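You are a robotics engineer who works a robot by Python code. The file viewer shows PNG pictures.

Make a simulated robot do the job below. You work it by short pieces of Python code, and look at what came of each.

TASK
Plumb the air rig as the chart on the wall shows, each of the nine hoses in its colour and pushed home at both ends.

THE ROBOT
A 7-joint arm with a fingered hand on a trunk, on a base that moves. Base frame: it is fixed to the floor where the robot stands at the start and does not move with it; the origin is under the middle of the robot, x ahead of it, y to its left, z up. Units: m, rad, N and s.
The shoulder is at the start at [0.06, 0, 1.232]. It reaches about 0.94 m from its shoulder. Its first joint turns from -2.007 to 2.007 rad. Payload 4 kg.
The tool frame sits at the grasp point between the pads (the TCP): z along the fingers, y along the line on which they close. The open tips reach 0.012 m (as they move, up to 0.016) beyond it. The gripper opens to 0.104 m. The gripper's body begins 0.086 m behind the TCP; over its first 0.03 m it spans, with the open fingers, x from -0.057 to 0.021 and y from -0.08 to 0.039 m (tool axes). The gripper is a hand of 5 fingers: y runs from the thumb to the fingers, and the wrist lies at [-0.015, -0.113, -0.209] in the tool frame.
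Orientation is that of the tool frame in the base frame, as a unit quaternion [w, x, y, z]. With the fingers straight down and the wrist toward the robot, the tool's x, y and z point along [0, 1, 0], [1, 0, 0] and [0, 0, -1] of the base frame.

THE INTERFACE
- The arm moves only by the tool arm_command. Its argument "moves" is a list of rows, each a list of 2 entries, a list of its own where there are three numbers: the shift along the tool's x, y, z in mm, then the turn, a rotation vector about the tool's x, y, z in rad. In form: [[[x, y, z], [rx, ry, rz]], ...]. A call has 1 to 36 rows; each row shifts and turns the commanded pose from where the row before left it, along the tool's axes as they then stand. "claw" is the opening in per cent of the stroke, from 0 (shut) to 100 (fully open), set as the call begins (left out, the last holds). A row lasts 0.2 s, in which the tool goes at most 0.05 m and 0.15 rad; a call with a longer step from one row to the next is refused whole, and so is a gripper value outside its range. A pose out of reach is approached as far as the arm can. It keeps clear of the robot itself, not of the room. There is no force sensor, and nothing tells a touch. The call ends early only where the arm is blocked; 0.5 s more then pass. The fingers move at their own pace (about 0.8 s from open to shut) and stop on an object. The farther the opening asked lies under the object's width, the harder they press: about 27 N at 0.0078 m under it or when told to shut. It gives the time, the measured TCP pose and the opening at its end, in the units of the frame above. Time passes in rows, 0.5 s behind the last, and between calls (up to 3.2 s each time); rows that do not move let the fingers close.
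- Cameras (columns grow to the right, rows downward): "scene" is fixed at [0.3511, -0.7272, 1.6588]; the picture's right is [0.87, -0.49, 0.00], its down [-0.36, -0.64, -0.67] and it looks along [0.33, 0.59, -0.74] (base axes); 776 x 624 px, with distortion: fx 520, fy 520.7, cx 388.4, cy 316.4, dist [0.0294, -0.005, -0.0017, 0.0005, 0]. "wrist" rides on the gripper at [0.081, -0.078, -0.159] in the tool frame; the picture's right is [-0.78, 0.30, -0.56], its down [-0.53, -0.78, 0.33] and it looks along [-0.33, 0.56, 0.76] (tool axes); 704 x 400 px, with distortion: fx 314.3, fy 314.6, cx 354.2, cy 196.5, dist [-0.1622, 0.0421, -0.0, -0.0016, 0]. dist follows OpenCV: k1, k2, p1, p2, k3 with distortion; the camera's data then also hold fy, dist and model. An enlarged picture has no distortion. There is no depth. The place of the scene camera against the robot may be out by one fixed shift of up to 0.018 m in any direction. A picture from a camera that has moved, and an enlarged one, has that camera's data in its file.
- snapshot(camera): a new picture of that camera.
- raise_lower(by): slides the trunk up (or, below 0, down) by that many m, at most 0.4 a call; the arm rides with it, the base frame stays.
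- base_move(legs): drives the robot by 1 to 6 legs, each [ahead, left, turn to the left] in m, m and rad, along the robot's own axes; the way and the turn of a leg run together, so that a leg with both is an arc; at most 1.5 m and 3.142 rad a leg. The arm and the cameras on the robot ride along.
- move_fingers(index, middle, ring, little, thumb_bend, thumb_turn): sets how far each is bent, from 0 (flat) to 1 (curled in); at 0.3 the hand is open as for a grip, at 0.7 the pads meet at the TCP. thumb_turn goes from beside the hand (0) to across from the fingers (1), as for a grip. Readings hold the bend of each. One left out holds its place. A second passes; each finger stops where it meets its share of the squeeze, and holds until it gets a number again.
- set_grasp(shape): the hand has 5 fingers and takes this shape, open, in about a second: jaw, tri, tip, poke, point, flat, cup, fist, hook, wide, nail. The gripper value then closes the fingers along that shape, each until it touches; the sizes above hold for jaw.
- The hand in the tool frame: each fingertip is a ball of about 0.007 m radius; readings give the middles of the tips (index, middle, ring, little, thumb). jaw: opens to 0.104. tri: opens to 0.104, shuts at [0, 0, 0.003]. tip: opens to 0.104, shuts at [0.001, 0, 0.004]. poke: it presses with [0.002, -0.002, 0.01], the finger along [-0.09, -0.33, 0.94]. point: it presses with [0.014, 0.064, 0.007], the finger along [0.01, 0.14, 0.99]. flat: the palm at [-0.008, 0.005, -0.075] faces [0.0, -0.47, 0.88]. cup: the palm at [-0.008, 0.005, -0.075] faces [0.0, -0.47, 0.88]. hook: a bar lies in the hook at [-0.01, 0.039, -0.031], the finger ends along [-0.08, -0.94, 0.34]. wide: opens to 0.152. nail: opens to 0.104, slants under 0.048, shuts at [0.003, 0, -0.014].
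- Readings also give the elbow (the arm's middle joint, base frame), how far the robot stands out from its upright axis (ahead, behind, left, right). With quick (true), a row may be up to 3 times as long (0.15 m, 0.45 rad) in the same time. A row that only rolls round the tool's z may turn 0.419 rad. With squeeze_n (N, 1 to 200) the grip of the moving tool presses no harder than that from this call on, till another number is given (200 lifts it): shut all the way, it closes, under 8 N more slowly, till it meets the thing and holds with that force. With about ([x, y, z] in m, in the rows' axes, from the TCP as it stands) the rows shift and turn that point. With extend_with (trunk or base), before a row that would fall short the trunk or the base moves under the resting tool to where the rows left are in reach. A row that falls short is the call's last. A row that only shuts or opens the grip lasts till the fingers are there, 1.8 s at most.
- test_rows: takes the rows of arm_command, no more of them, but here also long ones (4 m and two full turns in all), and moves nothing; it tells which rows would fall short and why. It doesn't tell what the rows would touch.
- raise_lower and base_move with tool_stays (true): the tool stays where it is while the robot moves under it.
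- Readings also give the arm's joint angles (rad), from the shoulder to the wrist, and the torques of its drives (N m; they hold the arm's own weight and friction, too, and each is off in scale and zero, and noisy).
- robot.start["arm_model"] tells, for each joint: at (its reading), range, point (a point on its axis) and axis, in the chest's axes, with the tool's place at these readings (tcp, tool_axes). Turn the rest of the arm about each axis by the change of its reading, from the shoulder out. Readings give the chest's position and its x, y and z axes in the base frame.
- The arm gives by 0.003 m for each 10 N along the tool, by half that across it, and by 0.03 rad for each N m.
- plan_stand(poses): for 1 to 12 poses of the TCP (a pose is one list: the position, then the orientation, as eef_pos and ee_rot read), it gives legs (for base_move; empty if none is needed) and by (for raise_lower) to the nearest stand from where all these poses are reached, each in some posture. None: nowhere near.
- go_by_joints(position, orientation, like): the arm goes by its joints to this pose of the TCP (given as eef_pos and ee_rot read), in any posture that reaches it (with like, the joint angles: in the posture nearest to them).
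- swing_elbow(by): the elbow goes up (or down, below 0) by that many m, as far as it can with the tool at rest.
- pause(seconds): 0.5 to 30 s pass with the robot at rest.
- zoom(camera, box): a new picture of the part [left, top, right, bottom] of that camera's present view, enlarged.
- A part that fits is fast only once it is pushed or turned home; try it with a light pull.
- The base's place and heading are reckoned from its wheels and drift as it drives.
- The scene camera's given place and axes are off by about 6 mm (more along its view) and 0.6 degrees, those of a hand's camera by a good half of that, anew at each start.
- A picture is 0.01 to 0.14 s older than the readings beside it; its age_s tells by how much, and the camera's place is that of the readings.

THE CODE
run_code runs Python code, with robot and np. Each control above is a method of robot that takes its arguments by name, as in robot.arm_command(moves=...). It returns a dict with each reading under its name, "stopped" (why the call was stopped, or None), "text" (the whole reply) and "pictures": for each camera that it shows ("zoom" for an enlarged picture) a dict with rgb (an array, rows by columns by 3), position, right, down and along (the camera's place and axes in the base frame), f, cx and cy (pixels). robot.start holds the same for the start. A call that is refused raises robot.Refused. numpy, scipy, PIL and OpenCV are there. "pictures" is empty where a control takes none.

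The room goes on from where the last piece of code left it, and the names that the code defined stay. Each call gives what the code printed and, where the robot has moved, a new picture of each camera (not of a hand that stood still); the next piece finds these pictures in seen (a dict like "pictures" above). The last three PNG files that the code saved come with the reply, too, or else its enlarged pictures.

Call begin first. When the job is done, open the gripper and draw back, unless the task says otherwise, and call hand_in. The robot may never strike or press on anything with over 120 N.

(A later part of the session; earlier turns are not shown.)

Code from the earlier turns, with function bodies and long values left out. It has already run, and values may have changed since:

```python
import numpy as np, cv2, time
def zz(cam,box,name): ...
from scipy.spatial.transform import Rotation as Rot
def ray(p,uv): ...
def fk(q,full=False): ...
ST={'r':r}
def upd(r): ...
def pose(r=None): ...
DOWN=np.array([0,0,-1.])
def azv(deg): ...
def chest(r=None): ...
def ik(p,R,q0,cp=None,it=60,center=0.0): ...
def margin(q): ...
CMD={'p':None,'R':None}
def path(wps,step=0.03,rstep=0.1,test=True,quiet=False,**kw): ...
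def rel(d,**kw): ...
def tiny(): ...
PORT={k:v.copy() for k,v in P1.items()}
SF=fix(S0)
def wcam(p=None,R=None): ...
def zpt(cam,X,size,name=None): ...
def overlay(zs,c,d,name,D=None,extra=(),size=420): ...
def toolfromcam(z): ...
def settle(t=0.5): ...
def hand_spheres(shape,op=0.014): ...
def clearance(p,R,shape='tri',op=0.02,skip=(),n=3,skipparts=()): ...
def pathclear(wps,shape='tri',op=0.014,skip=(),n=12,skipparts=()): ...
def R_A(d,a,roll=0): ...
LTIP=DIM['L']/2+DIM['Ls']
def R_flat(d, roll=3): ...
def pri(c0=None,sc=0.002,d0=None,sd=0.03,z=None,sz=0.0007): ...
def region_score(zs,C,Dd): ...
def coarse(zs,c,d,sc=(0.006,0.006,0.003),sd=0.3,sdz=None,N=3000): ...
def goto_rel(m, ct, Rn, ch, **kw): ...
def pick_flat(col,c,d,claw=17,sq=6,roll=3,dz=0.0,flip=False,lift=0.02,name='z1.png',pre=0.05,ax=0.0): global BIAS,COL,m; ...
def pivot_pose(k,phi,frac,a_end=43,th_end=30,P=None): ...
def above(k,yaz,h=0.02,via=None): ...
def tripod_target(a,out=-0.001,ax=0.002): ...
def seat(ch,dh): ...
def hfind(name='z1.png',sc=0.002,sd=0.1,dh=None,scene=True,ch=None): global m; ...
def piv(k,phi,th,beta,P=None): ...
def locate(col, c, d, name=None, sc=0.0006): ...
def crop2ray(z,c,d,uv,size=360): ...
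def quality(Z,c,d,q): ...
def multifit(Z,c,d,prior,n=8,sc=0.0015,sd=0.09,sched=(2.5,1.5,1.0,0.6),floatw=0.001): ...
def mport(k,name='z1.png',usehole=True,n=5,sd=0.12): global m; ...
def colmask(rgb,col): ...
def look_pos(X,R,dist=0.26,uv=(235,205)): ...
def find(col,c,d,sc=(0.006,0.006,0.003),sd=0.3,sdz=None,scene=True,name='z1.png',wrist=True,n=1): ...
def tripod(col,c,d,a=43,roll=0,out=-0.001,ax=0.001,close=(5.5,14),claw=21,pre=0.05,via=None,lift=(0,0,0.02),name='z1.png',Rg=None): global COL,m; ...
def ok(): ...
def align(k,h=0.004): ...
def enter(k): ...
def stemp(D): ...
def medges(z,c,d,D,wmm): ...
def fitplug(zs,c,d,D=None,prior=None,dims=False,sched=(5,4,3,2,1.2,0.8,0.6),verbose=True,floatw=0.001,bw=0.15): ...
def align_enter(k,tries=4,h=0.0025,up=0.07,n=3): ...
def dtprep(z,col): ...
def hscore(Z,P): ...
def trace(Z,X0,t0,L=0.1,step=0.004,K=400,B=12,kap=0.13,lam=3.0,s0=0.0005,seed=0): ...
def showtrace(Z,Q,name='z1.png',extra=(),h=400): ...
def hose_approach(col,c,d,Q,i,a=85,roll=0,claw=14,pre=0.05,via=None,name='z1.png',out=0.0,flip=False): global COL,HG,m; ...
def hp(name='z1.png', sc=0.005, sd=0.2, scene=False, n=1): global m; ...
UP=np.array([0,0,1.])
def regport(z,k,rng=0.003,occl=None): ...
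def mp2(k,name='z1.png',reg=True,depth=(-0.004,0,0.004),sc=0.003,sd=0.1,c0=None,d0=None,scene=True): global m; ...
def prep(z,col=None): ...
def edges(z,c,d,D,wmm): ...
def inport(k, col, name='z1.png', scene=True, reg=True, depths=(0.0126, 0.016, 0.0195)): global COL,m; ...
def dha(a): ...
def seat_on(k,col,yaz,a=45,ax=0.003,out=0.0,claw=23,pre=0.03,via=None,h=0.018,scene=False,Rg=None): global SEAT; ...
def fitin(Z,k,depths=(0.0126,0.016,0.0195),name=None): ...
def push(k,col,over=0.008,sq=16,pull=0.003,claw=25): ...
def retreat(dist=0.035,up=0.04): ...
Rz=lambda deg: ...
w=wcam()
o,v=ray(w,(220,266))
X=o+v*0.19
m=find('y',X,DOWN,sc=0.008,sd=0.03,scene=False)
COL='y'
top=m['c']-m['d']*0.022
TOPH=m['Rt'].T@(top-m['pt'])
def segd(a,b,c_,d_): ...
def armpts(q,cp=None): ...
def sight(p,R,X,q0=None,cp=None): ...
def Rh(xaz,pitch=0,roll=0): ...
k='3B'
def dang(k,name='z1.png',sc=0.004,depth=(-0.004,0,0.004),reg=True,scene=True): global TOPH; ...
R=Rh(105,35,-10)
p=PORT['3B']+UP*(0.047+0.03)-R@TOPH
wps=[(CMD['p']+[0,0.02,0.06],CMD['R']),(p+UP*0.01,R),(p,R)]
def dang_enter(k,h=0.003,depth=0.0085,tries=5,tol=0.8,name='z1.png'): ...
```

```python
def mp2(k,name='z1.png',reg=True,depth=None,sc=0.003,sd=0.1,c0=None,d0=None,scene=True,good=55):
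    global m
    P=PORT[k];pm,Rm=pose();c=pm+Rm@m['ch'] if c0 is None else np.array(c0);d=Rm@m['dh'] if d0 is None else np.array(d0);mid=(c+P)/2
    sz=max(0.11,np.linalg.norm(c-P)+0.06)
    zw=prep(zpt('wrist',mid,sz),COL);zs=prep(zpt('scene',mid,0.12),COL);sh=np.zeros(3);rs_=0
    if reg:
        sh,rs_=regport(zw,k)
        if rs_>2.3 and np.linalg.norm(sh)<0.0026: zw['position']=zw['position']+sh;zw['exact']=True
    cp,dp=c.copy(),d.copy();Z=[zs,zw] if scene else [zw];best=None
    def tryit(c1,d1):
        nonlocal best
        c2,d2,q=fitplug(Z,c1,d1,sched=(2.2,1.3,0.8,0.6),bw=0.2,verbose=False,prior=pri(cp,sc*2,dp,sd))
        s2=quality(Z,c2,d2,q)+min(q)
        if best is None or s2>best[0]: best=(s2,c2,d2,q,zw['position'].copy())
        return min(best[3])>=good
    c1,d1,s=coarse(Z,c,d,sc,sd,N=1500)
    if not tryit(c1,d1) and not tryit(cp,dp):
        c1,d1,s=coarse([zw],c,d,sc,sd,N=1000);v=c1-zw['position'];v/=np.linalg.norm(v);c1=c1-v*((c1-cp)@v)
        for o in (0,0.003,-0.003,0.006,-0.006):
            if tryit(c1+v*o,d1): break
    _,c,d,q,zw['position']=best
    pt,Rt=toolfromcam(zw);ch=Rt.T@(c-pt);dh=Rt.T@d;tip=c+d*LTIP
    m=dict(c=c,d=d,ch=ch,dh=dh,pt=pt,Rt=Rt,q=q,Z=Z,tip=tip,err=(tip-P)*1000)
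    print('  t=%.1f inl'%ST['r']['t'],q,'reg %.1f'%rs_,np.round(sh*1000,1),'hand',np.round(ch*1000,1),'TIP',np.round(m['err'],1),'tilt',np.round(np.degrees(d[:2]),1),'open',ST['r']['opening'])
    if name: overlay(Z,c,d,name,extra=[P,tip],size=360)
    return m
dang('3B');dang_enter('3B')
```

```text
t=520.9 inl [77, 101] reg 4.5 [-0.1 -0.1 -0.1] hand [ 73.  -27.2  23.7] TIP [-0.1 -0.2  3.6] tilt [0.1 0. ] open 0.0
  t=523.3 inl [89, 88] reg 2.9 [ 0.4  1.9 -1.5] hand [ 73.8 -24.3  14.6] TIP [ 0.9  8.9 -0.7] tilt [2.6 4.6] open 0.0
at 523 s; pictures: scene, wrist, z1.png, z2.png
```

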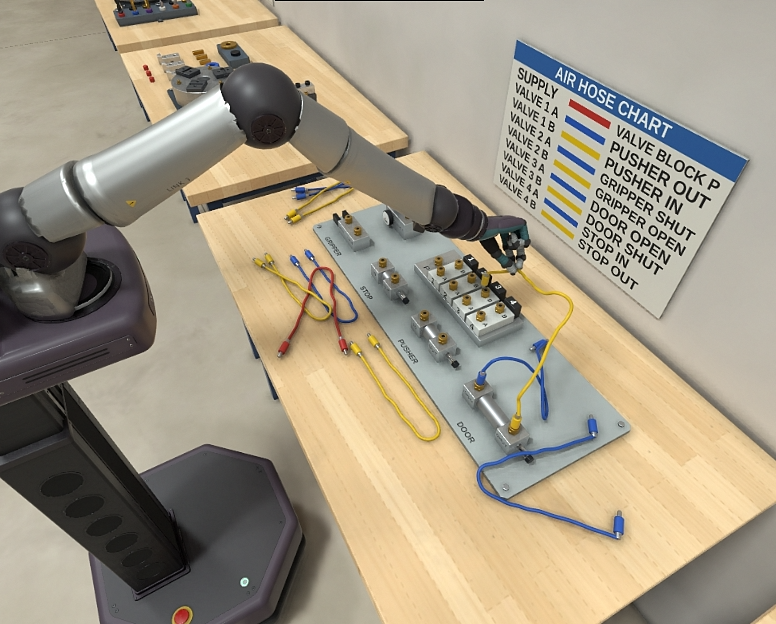

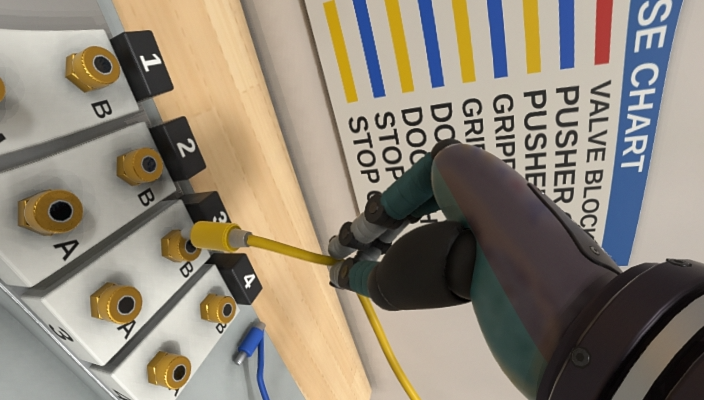

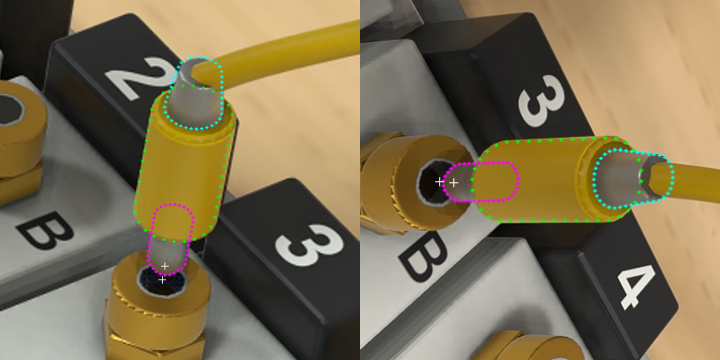

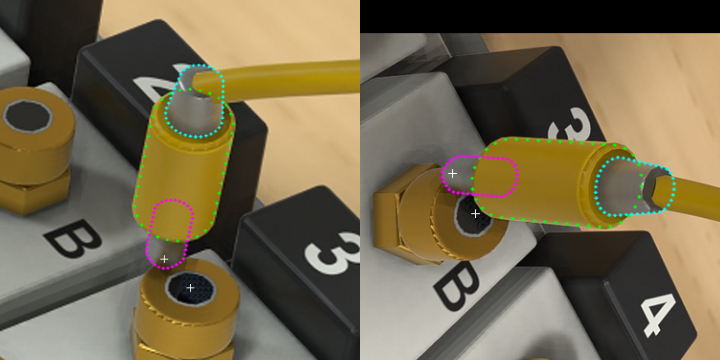

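```python
TOPH=np.array([0.0612,-0.0285,0.0055])
rel([0,0,0.012],step=0.003,test=False,quiet=True);settle(1.0);dang('3B')
for h in (0.002,0.0008):
    e=m['err']/1000;rel([-e[0],-e[1],h-e[2]],step=0.0015,test=False,quiet=True);settle(0.8);dang('3B',sc=0.002);print(np.round((pose()[0]-CMD['p'])*1000,1))
```

```text
t=525.7 inl [56, 47] reg 4.6 [ 0.2  1.  -0.8] hand [ 74.3 -27.4  24.2] TIP [-0.7  1.1  2.5] tilt [ 0.6 -0.1] open 0.0
  t=527.4 inl [84, 93] reg 4.3 [ 0.3  1.  -0.7] hand [ 73.  -27.2  23.9] TIP [-0.7 -0.   3.8] tilt [-0.1  0.1] open 0.0
[ 0.8  1.7 -0.4]
  t=529.3 inl [84, 81] reg 3.8 [ 0.1  0.6 -0.6] hand [ 73.  -27.2  23.7] TIP [ 0.8 -0.6  0.1] tilt [-0.   0.2] open 0.0
[ 1.5  1.3 -1. ]
at 529 s; pictures: scene, wrist, z1.png
```

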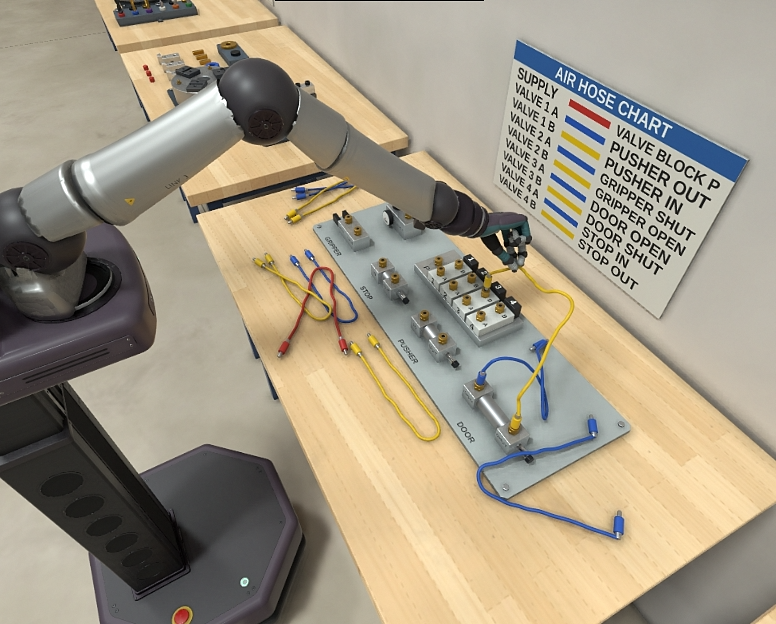

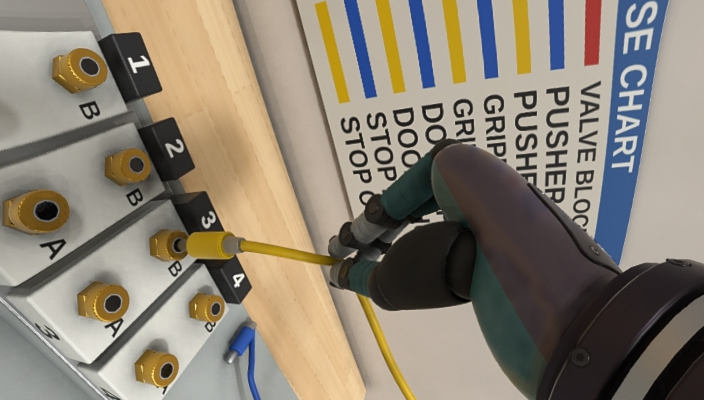

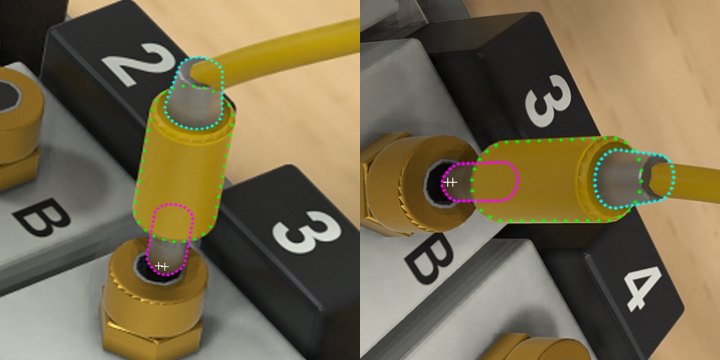

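```python
for h in (-0.0015,-0.003):
    e=m['err']/1000;rel([-e[0]*0.7,-e[1]*0.7,h-e[2]],step=0.001,test=False,quiet=True);settle(0.5)
    mp2('3B','z1.png',c0=m['c']+[0,0,h-e[2]],d0=DOWN,sc=0.002,sd=0.08);print(np.round((pose()[0]-CMD['p'])*1000,1))
    if m['err'][2]>h*1000+1.2: break
```

```text
t=530.7 inl [95, 93] reg 3.2 [-0.4  0.3 -1.4] hand [ 72.5 -29.7  22.8] TIP [-4.  -2.1 -0.9] tilt [-5.7 -2.5] open 0.0
[1.7 0.4 0.1]
  t=532.4 inl [66, 80] reg 3.3 [-0.1 -0.5  0.5] hand [ 71.4 -31.   22.3] TIP [-3.3 -1.7 -1.3] tilt [-4.7 -3.9] open 0.0
[ 1.   1.5 -1. ]
at 532 s; pictures: scene, wrist, z1.png
```

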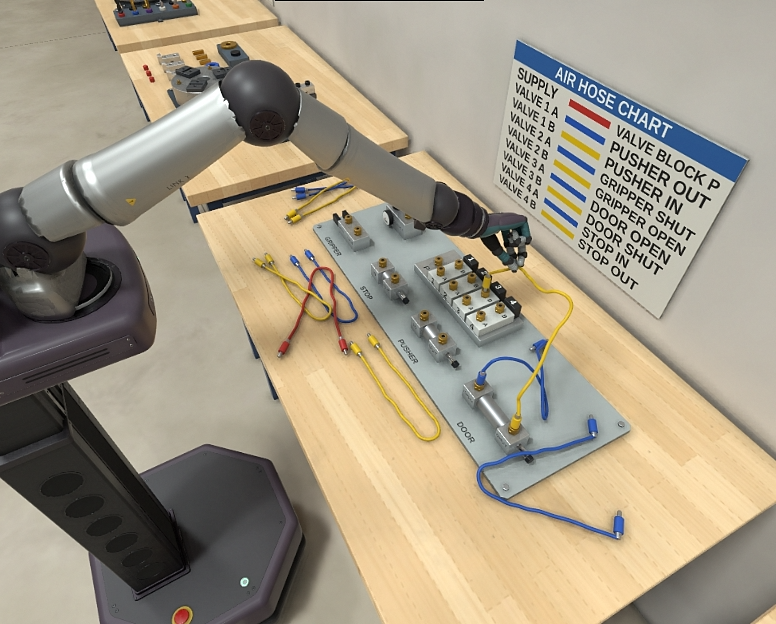

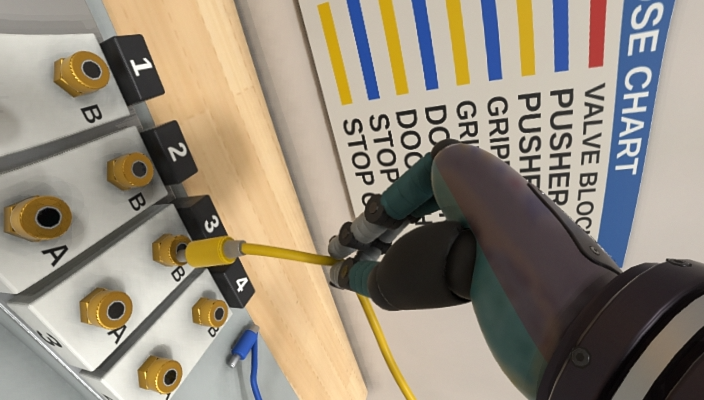

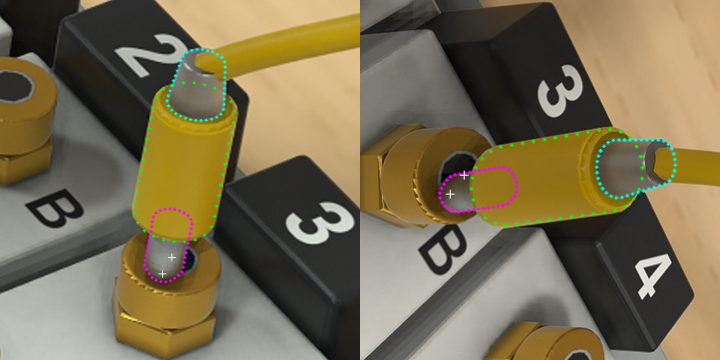

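```python
u=-m['err'][:2]/np.linalg.norm(m['err'][:2])
for i in range(2):
    rel([u[0]*0.003,u[1]*0.003,0],step=0.001,test=False,quiet=True);settle(0.5)
    mp2('3B','z%d.png'%(i+1),c0=m['c']+np.r_[u*0.003,0],d0=m['d'],sc=0.002,sd=0.1);print('top',np.round((m['c']-m['d']*0.022-PORT['3B'])*1000,1),np.round((pose()[0]-CMD['p'])*1000,1))
```

```text
t=534.0 inl [71, 81] reg 4.0 [-0.  -0.3  0.3] hand [ 72.1 -29.1  20.8] TIP [ 4.2  2.5 -0.7] tilt [-0.1 -2.5] open 0.0
top [ 4.3  4.6 46.5] [ 3.5  0.  -1.6]
  t=535.6 inl [59, 71] reg 4.1 [ 0.   0.3 -0.3] hand [ 71.9 -30.1  20.7] TIP [ 5.3  2.4 -1. ] tilt [-1.3 -4. ] open 0.0
top [ 6.4  5.7 46.2] [ 2.3  0.6 -0.8]
at 536 s; pictures: scene, wrist, z1.png, z2.png
```

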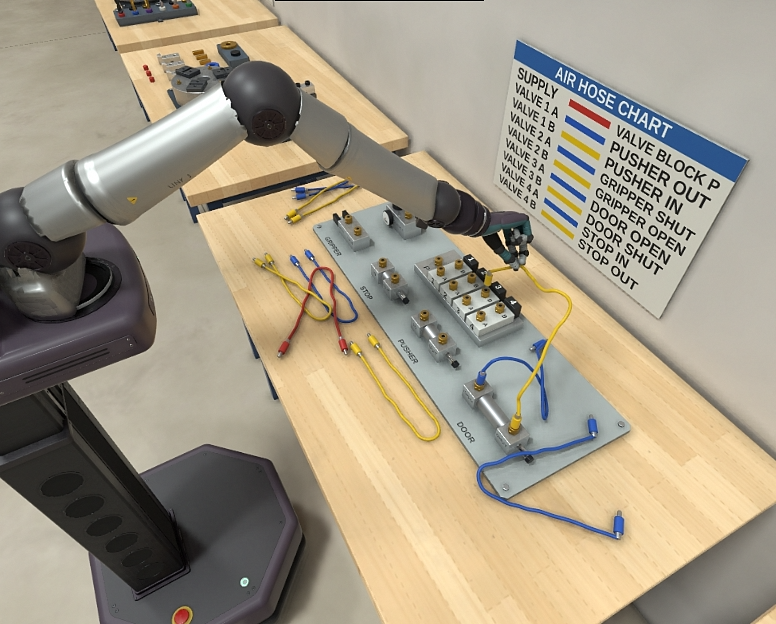

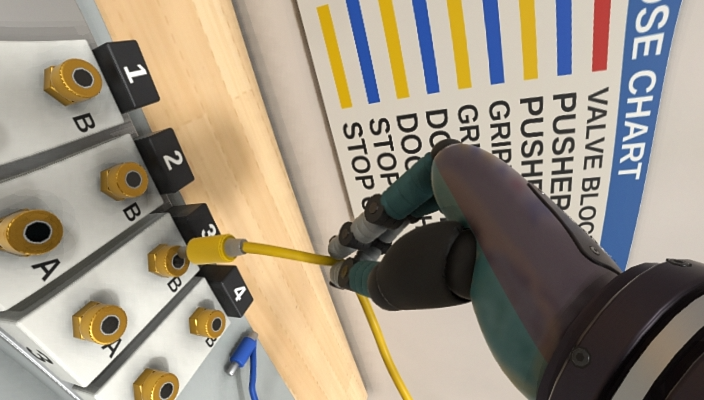

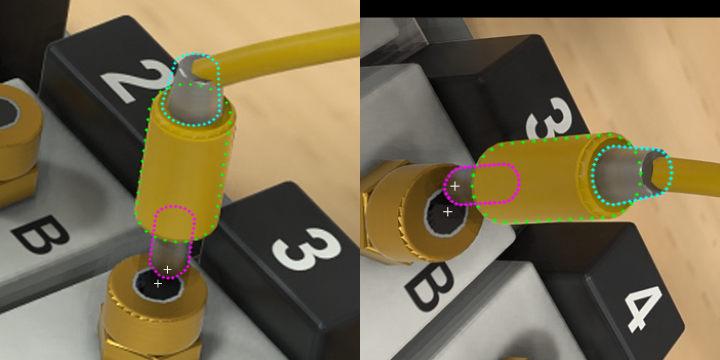

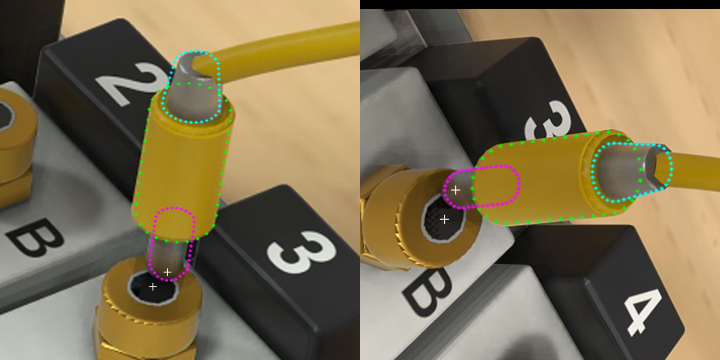

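```python
def peck(k,n=8,tol=0.4,h0=0.0003,dn=0.0025):
    P=PORT[k]
    for i in range(n):
        top=m['c']-m['d']*0.022;free=abs(m['d'][2])>0.9995 and m['err'][2]>-0.3
        if free: e=top+DOWN*0.0473-P
        else: e=m['pt']+m['Rt']@TOPH+DOWN*0.0473-P
        p1=CMD['p']-e+UP*h0
        path([(CMD['p']+UP*max(0.003-e[2],0.001),None,0.003),(p1+UP*0.003,None,0.002),(None,None),(p1,None,0.001)],test=False,quiet=True);settle(0.5)
        T0=TOPH.copy();pm,Rm=pose();mp2(k,None,c0=P+UP*(LTIP+h0),d0=DOWN,sc=0.002,sd=0.04)
        if abs(m['d'][2])>0.9995 and min(m['q'])>35 and m['err'][2]>-0.3: TOPH[:]=m['Rt'].T@(m['c']-m['d']*0.022-m['pt'])
        if np.linalg.norm(m['err'][:2])<tol and m['err'][2]<1.5 and min(m['q'])>35:
            rel([0,0,-m['err'][2]/1000-dn],step=0.0007,test=False,quiet=True);settle(0.5)
            print('  -> down');mp2(k,'z1.png',c0=P+UP*(LTIP-dn),d0=DOWN,sc=0.002,sd=0.1)
            if np.linalg.norm(m['err'][:2])<1.2: return True
    return False
TOPH=np.array([0.0612,-0.0285,0.0055])
print(m['Rt']@TOPH+m['pt']-PORT['3B'])
Rt=m['Rt'];TOPH=np.array([0.073,-0.0272,0.0237])-Rt.T@DOWN*0.022;print(TOPH)
print(peck('3B',n=7))
```

```text
[0.0048 0.0039 0.0429]
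[ 0.0603 -0.024   0.006 ]
  t=539.1 inl [88, 95] reg 3.5 [ 0.3 -0.3  1. ] hand [ 73.1 -26.9  24.5] TIP [-1.5 -0.4  0.7] tilt [0.  0.3] open 0.0
  t=541.5 inl [90, 74] reg 3.6 [ 0.5  0.9 -0. ] hand [ 72.9 -26.9  24.5] TIP [1.  1.2 0.1] tilt [0.1 0.1] open 0.0
  t=543.6 inl [84, 78] reg 3.5 [0.4 0.4 0.6] hand [ 72.8 -26.7  25.6] TIP [ 0.  -1.  -0.5] tilt [ 0.2 -0.2] open 0.0
at [ 0.9649 -0.1635  0.9808] err mm [ 4.7  1.7 -1.9] rad [-0.002 -0.001 -0.002] open 0.0
  t=545.7 inl [96, 76] reg 3.7 [ 0.1  0.3 -0.2] hand [ 72.9 -26.9  24.7] TIP [ 1.8  0.2 -1.2] tilt [0.1 0.2] open 0.0
  t=547.9 inl [92, 94] reg 4.0 [ 0.1  0.3 -0.1] hand [ 73.  -27.2  23.7] TIP [-0.4 -0.6  1.6] tilt [ 0.2 -0. ] open 0.0
at [ 0.9634 -0.163   0.9803] err mm [ 4.1  1.9 -2.5] rad [-0.007 -0.003 -0.005] open 0.0
  t=549.9 inl [80, 72] reg 3.6 [0.1 0.1 0.2] hand [ 73.  -26.9  24.8] TIP [ 1.5  0.9 -0.6] tilt [0.  0.3] open 0.0
at [ 0.9617 -0.1635  0.9811] err mm [ 3.1  2.7 -1.8] rad [-0.001 -0.004 -0.003] open 0.0
  t=552.3 inl [81, 59] reg 3.7 [-0.9 -0.9 -1. ] hand [ 72.7 -27.   25.1] TIP [ 0.7 -1.5  0.2] tilt [ 0.1 -0.6] open 0.0
False
at 553 s; pictures: scene, wrist, 1006_zoom.png, 1009_zoom.png, 1010_zoom.png
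```

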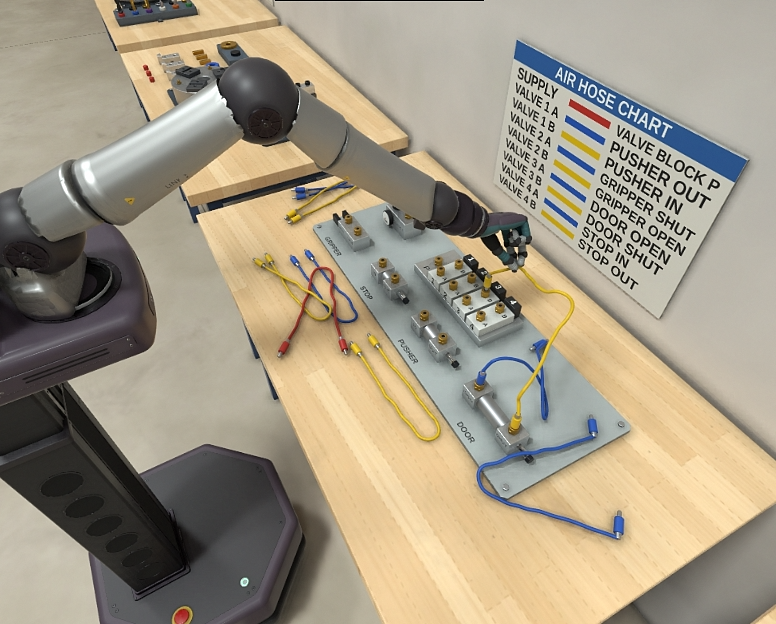

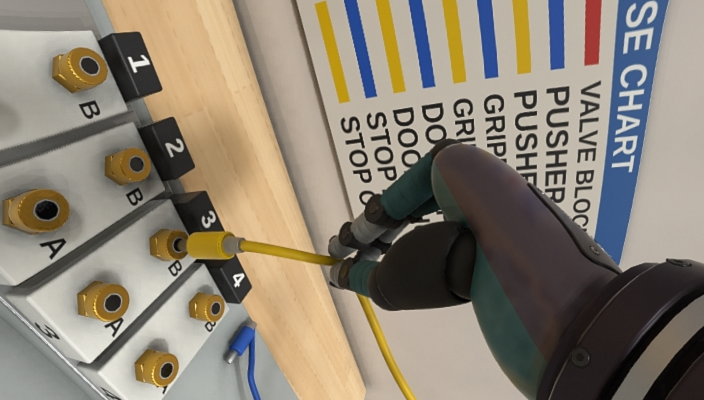

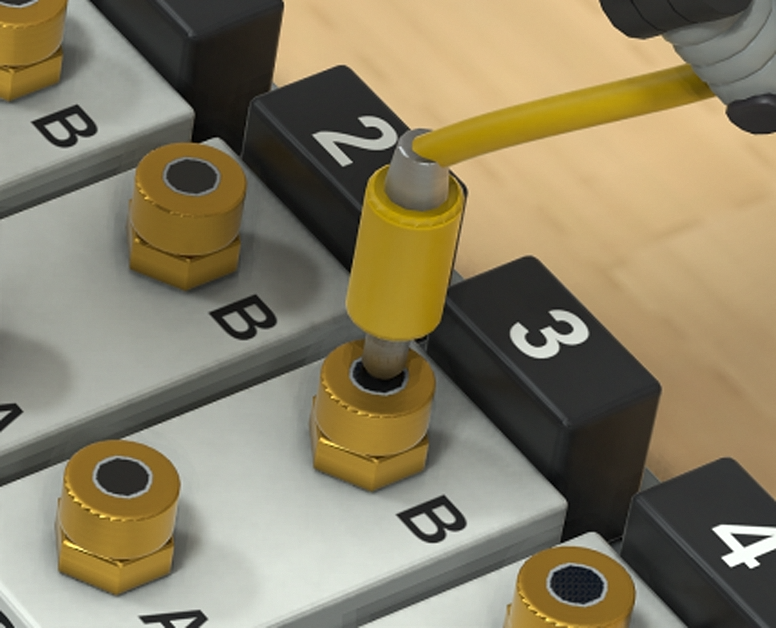

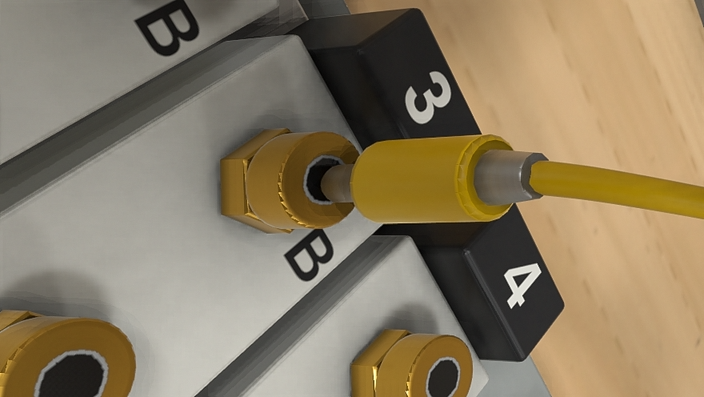

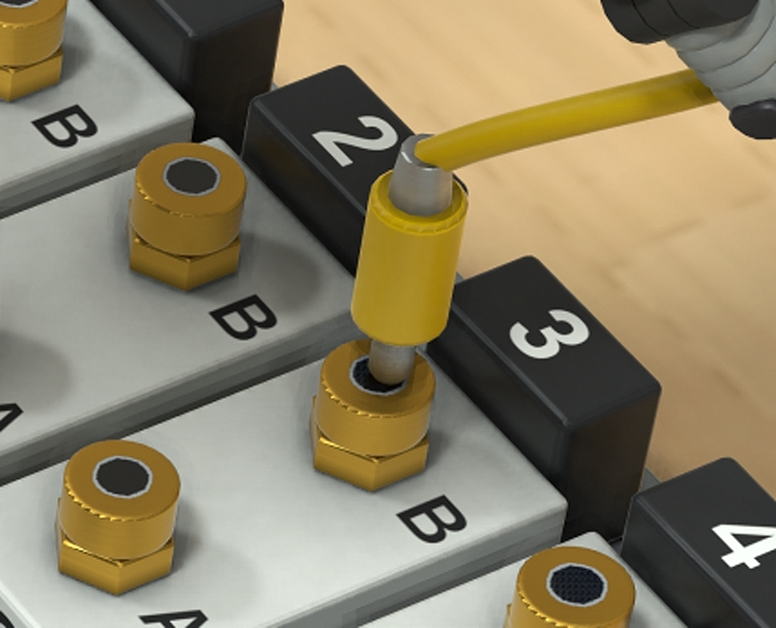

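```python
rel([0,0,0.012],step=0.004,test=False,quiet=True);settle(0.8)
LOG=[]
def rec(dl):
    mp2('3B',None,c0=pose()[0]+pose()[1]@TOPH+DOWN*0.022,d0=DOWN,sc=0.002,sd=0.03)
    LOG.append((np.array(dl,float)*1000,pose()[0]*1000,m['err'].copy(),np.array(ST['r']['joint angles']),np.array(ST['r']['chest position']),Rot.from_matrix(pose()[1]@CMD['R'].T).as_rotvec()))
rec([0,0,0])
for dl in ([0,0,0],[0,0,0],[0,0,0],[0,0,-0.002],[0,0,-0.002],[0,0,-0.002],[0,0,0.006],[0.0002,0,0],[0.0002,0,0]):
    rel(dl,step=0.002,test=False,quiet=True);settle(0.6);rec(dl)
for a_,b_ in zip(LOG[:-1],LOG[1:]):
    print(b_[0],'read',np.round(b_[1]-a_[1]-b_[0],1),'vis',np.round(b_[2]-a_[2]-b_[0],1),np.round(b_[5],4),b_[4])
tiny()
```

```text
t=554.9 inl [98, 78] reg 4.6 [0.3 0.3 0.4] hand [ 72.9 -26.8  25.2] TIP [-0.4 -1.5 11.5] tilt [ 0.2 -0. ] open 0.0
  t=556.1 inl [97, 86] reg 4.6 [0.3 0.3 0.5] hand [ 72.9 -26.8  25.2] TIP [-0.6 -1.5 11.5] tilt [ 0.1 -0. ] open 0.0
  t=557.0 inl [95, 74] reg 4.6 [0.3 0.3 0.4] hand [ 72.9 -26.8  25.2] TIP [-0.6 -1.5 11.5] tilt [ 0.  -0.1] open 0.0
  t=557.9 inl [90, 84] reg 4.6 [0.4 0.3 0.5] hand [ 73.  -26.8  25.1] TIP [-0.5 -1.4 11.5] tilt [0.1 0.1] open 0.0
  t=559.1 inl [80, 85] reg 4.3 [ 0.2  0.6 -0.2] hand [ 72.9 -27.2  23.8] TIP [-0.2 -0.8  9.3] tilt [0.2 0. ] open 0.0
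  t=560.4 inl [90, 69] reg 4.1 [0.4 0.  0.9] hand [ 72.9 -27.1  23.8] TIP [-0.4 -1.2  7.5] tilt [ 0.1 -0. ] open 0.0
  t=561.5 inl [89, 64] reg 4.2 [0.2 0.3 0.1] hand [ 72.9 -27.   24.3] TIP [ 0.2 -0.5  5.3] tilt [0.3 0. ] open 0.0
  t=563.0 inl [101, 95] reg 4.6 [ 0.2  0.9 -0.7] hand [ 72.9 -27.2  24.1] TIP [-0.2 -0.7 11.7] tilt [ 0.  -0.2] open 0.0
  t=564.2 inl [89, 88] reg 4.8 [-0.3  0.5 -1.4] hand [ 73.  -27.2  23.8] TIP [ 0.7 -1.2 11.6] tilt [0.1 0.1] open 0.0
at [ 0.9615 -0.1633  0.9934] err mm [ 2.5  2.9 -1.5] rad [-0.003 -0.001 -0.005] open 0.0
  t=565.4 inl [88, 85] reg 4.5 [-0.1  0.  -0.2] hand [ 73.  -26.9  24.9] TIP [-0.1 -0.2 11.8] tilt [0.  0.3] open 0.0
[0. 0. 0.] read [0. 0. 0.] vis [-0.1  0.   0. ] [-0.003  -0.0031 -0.0025] [0.1623 0.0011 1.2317]
[0. 0. 0.] read [0. 0. 0.] vis [-0. -0. -0.] [-0.004  -0.0022 -0.0046] [0.1623 0.0011 1.2317]
[0. 0. 0.] read [0. 0. 0.] vis [0.1 0.2 0. ] [-0.0011 -0.0012 -0.0031] [0.1623 0.0011 1.2317]
[ 0.  0. -2.] read [-0.6  0.6 -0.4] vis [ 0.4  0.6 -0.2] [-0.0045 -0.002  -0.0031] [0.1623 0.0011 1.2317]
[ 0.  0. -2.] read [-0.1 -1.6  0.2] vis [-0.3 -0.4  0.2] [-0.0045 -0.002  -0.0031] [0.1623 0.0011 1.2317]
[ 0.  0. -2.] read [1.6 2.1 0.1] vis [ 0.6  0.7 -0.2] [-0.0045 -0.002  -0.0031] [0.1623 0.0011 1.2317]
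[0. 0. 6.] read [-0.5  0.  -0.5] vis [-0.4 -0.2  0.4] [-0.0028 -0.0007 -0.0048] [0.1623 0.0011 1.2317]
[0.2 0.  0. ] read [ 0.3 -0.3 -0.1] vis [ 0.6 -0.5 -0.1] [-0.0028 -0.0007 -0.0048] [0.1623 0.0011 1.2317]
[0.2 0.  0. ] read [-0.1  1.   0.6] vis [-1.   1.   0.2] [-0.0028 -0.0007 -0.0048] [0.1623 0.0011 1.2317]
at 565 s; pictures: scene, wrist, none.png
```

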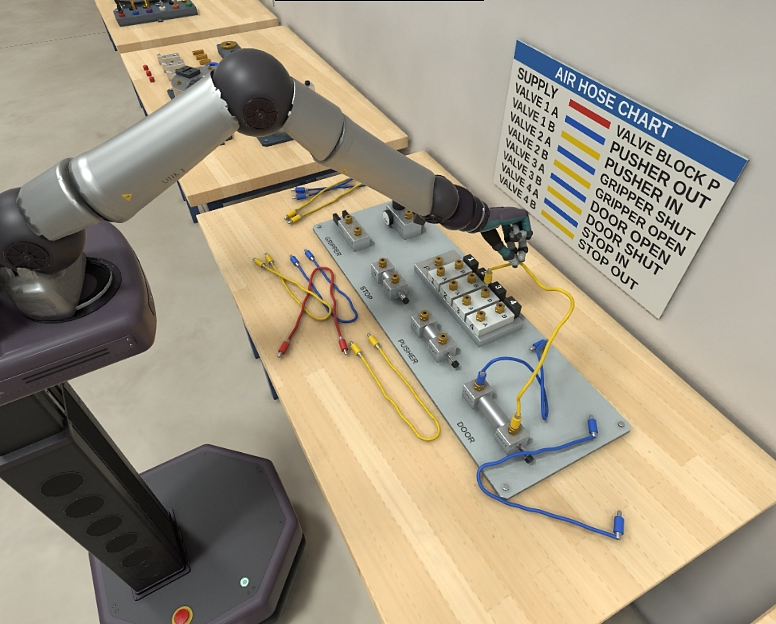

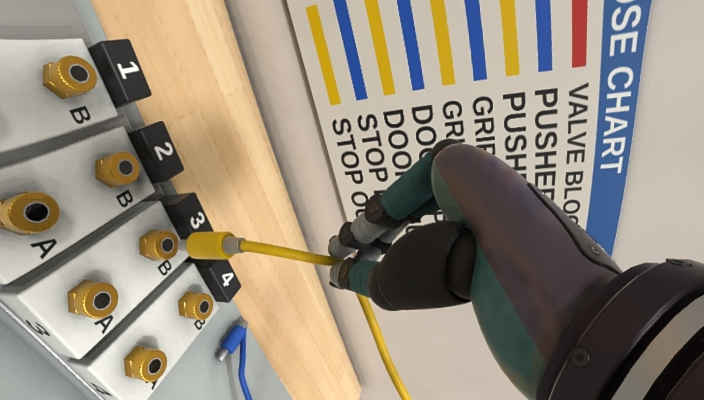

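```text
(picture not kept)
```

```python
def trunk(by):
    r=upd(robot.raise_lower(by=float(by)));CMD['p']=CMD['p']+UP*by;return r
t0=ST['r']['t'];r=trunk(-0.009);print(r['t']-t0,r['chest position']);settle(0.5);rec([0,0,0])
if np.linalg.norm(m['err'][:2])<0.45:
    trunk(-0.006);settle(0.5);mp2('3B','z1.png',c0=PORT['3B']+UP*(LTIP-0.003),d0=DOWN,sc=0.002,sd=0.1)
else: tiny()
```

```text
0.7000000000000455 [0.1621, 0.0007, 1.2261]
  t=566.8 inl [95, 88] reg 4.3 [0.4 0.2 0.6] hand [ 72.9 -27.2  24.1] TIP [-0.1 -0.9  2.9] tilt [ 0.2 -0.1] open 0.0
at 567 s; pictures: scene, wrist, none.png
```

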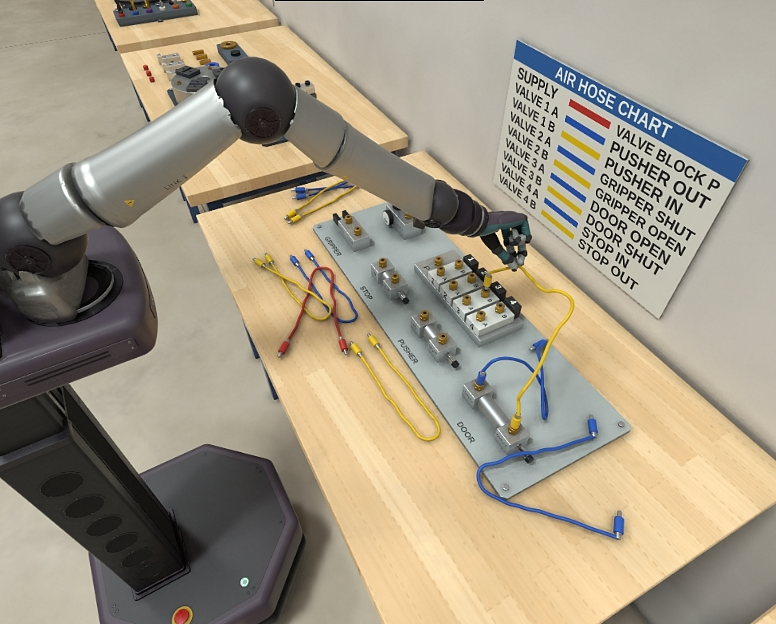

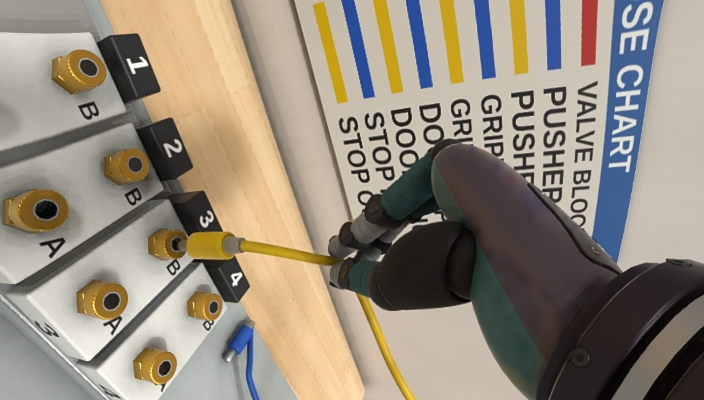

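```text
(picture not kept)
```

```python
for by in (0.003,-0.002,-0.002):
    trunk(by);settle(0.5);rec([0,0,0])
tiny()
```

```text
t=568.0 inl [85, 80] reg 4.0 [ 0.3 -0.3  1.1] hand [ 72.9 -26.9  25.1] TIP [-0.1  0.   5.7] tilt [-0.   0.1] open 0.0
  t=569.0 inl [91, 69] reg 4.6 [0.4 0.6 0.3] hand [ 72.9 -26.7  25.1] TIP [ 0.1 -0.4  4. ] tilt [0.4 0.2] open 0.0
  t=570.4 inl [85, 88] reg 4.0 [-0.2 -0.1 -0.4] hand [ 72.8 -27.3  23.5] TIP [ 0.1 -0.5  1.6] tilt [ 0.2 -0.2] open 0.0
at 570 s; pictures: scene, wrist, none.png
```

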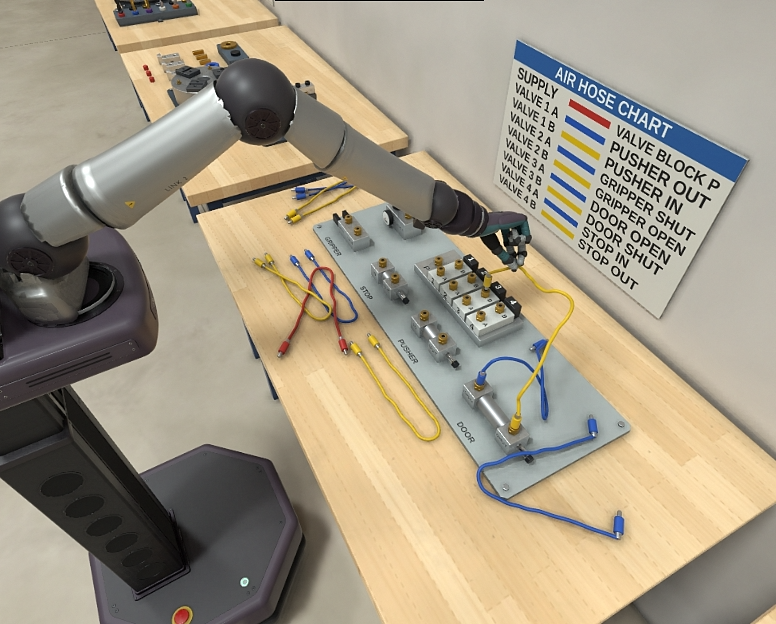

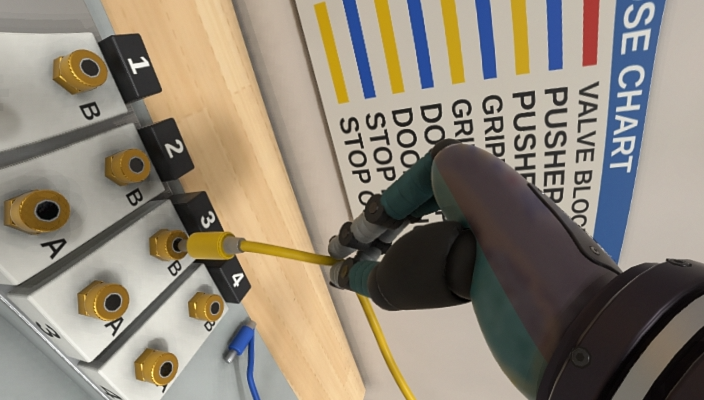

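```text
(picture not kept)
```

```python
trunk(-0.002);settle(0.5);mp2('3B','z1.png',c0=PORT['3B']+UP*(LTIP-0.0004),d0=DOWN,sc=0.002,sd=0.1)
trunk(-0.0025);settle(0.5);mp2('3B','z2.png',c0=PORT['3B']+UP*(LTIP-0.003),d0=DOWN,sc=0.002,sd=0.1);
```

```text
t=571.6 inl [87, 77] reg 3.5 [-0.1  0.1 -0.2] hand [ 73.  -27.   24.6] TIP [-0.1 -0.6 -0.3] tilt [0.  0.1] open 0.0
  t=572.8 inl [104, 74] reg 4.3 [ 0.4  0.9 -0.2] hand [ 69.6 -27.4  23.8] TIP [ 0.8 -8.6 -0.4] tilt [  1. -12.] open 0.0
at 573 s; pictures: scene, wrist, z1.png, z2.png
```

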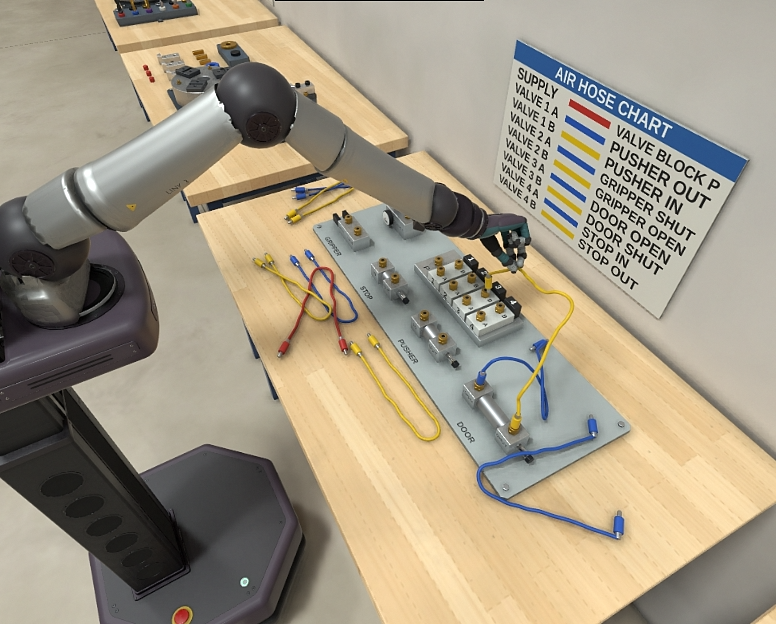

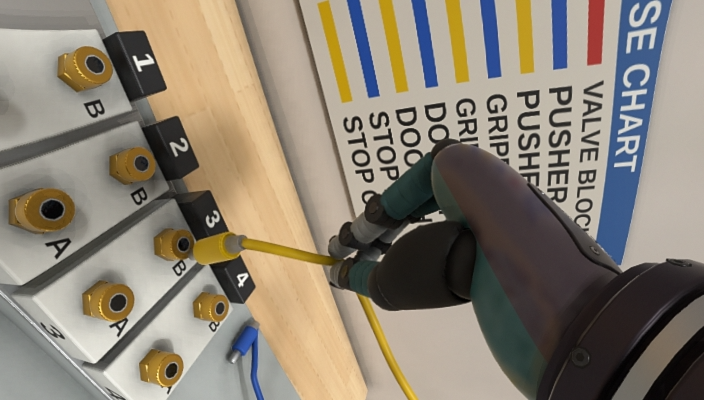

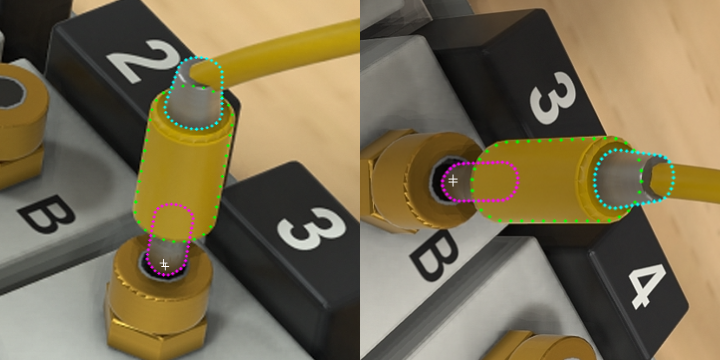

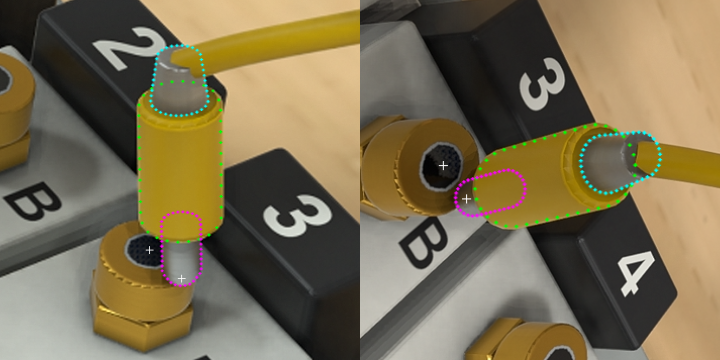

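```python
def mtilt(k,name='z1.png',top=None):
    # plug whose tip is near the port and whose top hangs from the hand
    P=PORT[k];pm,Rm=pose();top=pm+Rm@TOPH if top is None else top
    tip=P+DOWN*0.002;d=tip-top;d/=np.linalg.norm(d)
    mp2(k,name,c0=top+d*0.022,d0=d,sc=0.003,sd=0.15);print('     top',np.round((m['c']-m['d']*0.022-P)*1000,1))
p0=CMD['p'].copy()
path([(p0+[0,0.005,-0.0012],None,0.001),(p0+[0,0.010,-0.0015],None,0.001)],test=False,quiet=True);settle();mtilt('3B','z1.png')
path([(p0+[0,0.014,-0.002],None,0.001)],test=False,quiet=True);settle();mtilt('3B','z2.png')
```

```text
at [ 0.9613 -0.1526  0.9771] err mm [ 2.3  3.6 -1.8] rad [-0.004 -0.002 -0.005] open 0.0
  t=576.0 inl [34, 52] reg 3.7 [-0.   0.4 -0.6] hand [ 65.7 -29.5  26.5] TIP [ 1.5 -8.2 -1.1] tilt [  2.5 -23.8] open 0.0
     top [-0.5 11.4 41.9]
  t=579.6 inl [28, 66] reg 3.4 [-0.1  0.4 -0.8] hand [ 73.4 -28.5  21.2] TIP [ 2.  12.  -3.4] tilt [ 7.3 -6.7] open 0.0
     top [-4.1 17.5 43.1]
at 580 s; pictures: scene, wrist, z1.png, z2.png
```

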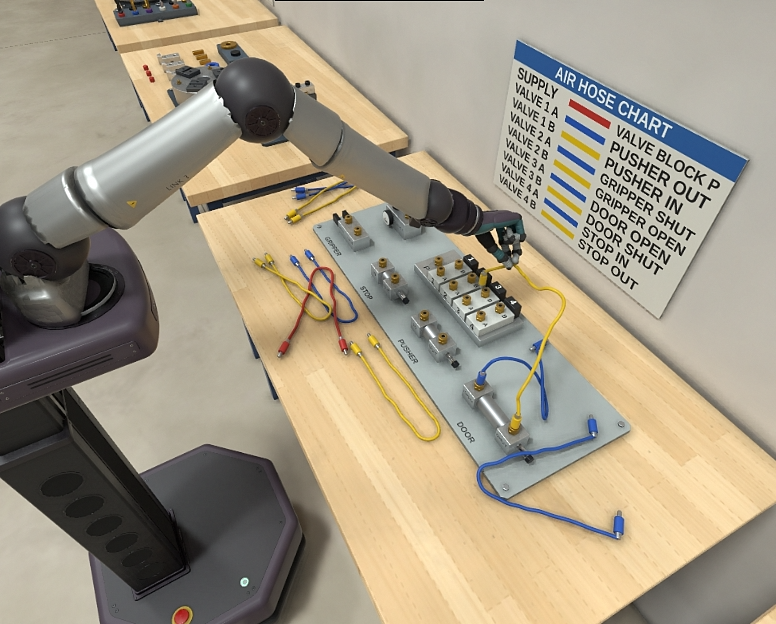

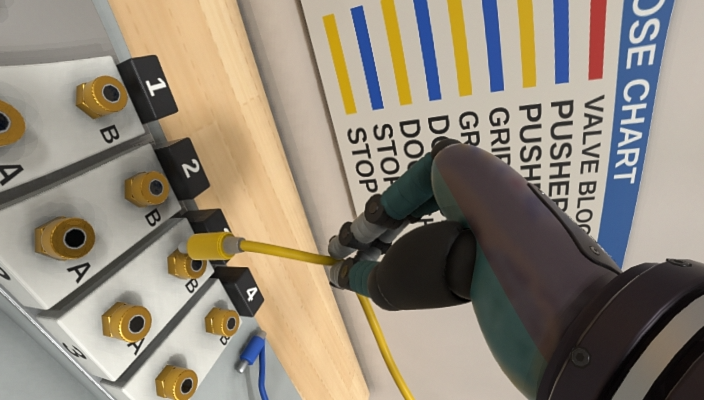

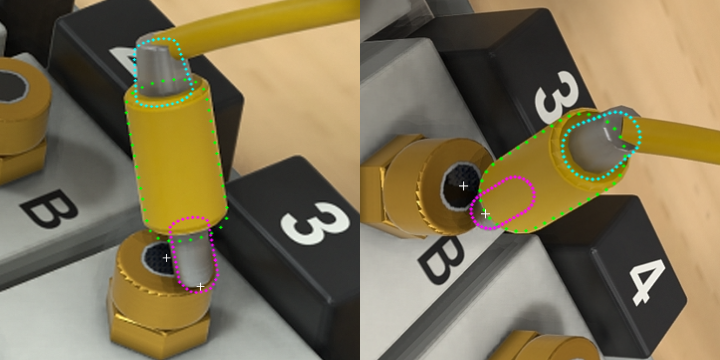

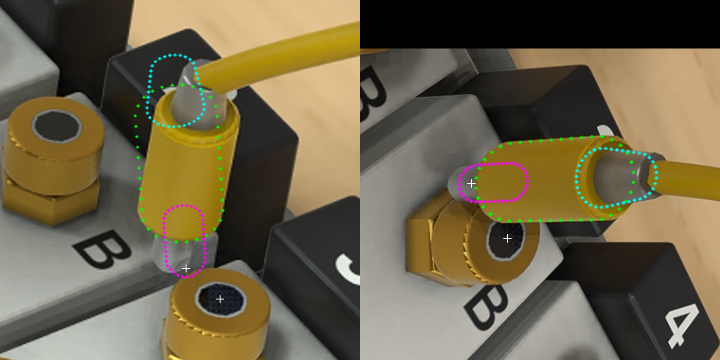

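```python
path([(CMD['p']+UP*0.009,None,0.003),(p0+[0,0.0006,0.008],None,0.003)],test=False,quiet=True);settle(0.6)
def free(k,name=None):
    mp2(k,name,c0=pose()[0]+pose()[1]@TOPH+DOWN*0.022,d0=DOWN,sc=0.002,sd=0.02)
    if min(m['q'])>50: TOPH[:]=m['Rt'].T@(m['c']-m['d']*0.022-m['pt'])
for i in range(4):
    trunk(-0.002);settle(0.5);free('3B');e=m['err']/1000
    if np.linalg.norm(e[:2])<0.00022: break
    rel([-e[0],-e[1],0.0035-e[2]],test=False,quiet=True)
tiny()
```

```text
at [ 0.9612 -0.1627  0.9866] err mm [ 2.2  2.9 -1.8] rad [-0.004 -0.002 -0.005] open 0.0
  t=586.0 inl [88, 68] reg 4.1 [ 0.5 -0.1  1.2] hand [ 73.  -26.7  25.9] TIP [0.8 2.1 3. ] tilt [-0.1  0.2] open 0.0
at [ 0.9616 -0.1631  0.9853] err mm [ 3.4  4.6 -1.6] rad [-0.002 -0.003 -0.004] open 0.0
  t=587.9 inl [89, 84] reg 4.0 [ 0.1  0.4 -0.2] hand [ 73.  -27.3  23.2] TIP [-0.1  0.3  1.8] tilt [0.2 0.1] open 0.0
at [ 0.9608 -0.1648  0.9853] err mm [ 2.6  3.2 -1.3] rad [-0.004 -0.005 -0.004] open 0.0
  t=590.1 inl [70, 67] reg 3.9 [ 0.1  0.4 -0.2] hand [ 73.5 -27.2  24. ] TIP [0.9 0.4 0.8] tilt [0.9 0.2] open 0.0
at [ 0.9605 -0.1637  0.9874] err mm [3.2 4.7 0.1] rad [-0.005 -0.002 -0.003] open 0.0
  t=592.8 inl [93, 101] reg 4.1 [ 0.1  0.4 -0.3] hand [ 73.  -27.4  23.3] TIP [ 0.1 -0.1  2. ] tilt [0.2 0.1] open 0.0
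at 593 s; pictures: scene, wrist, none.png
```

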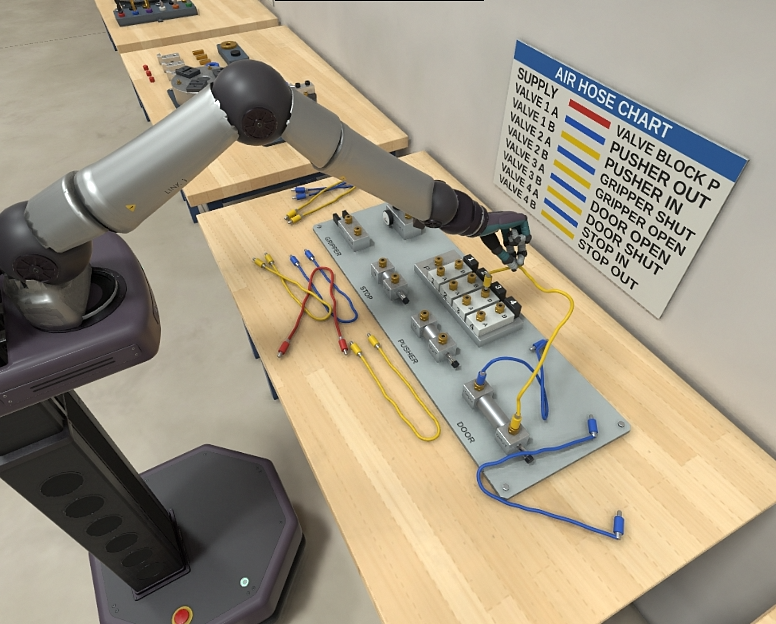

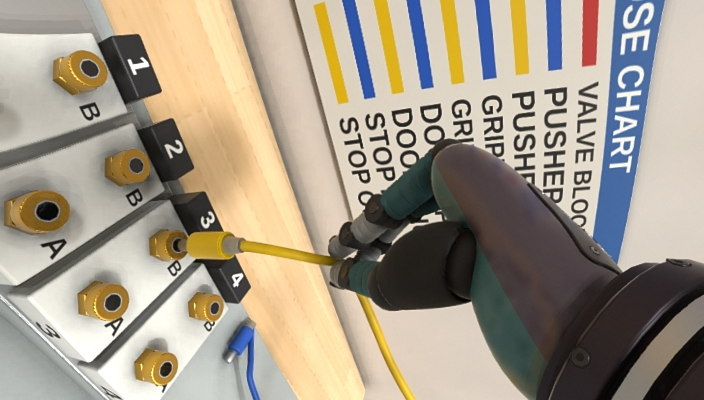

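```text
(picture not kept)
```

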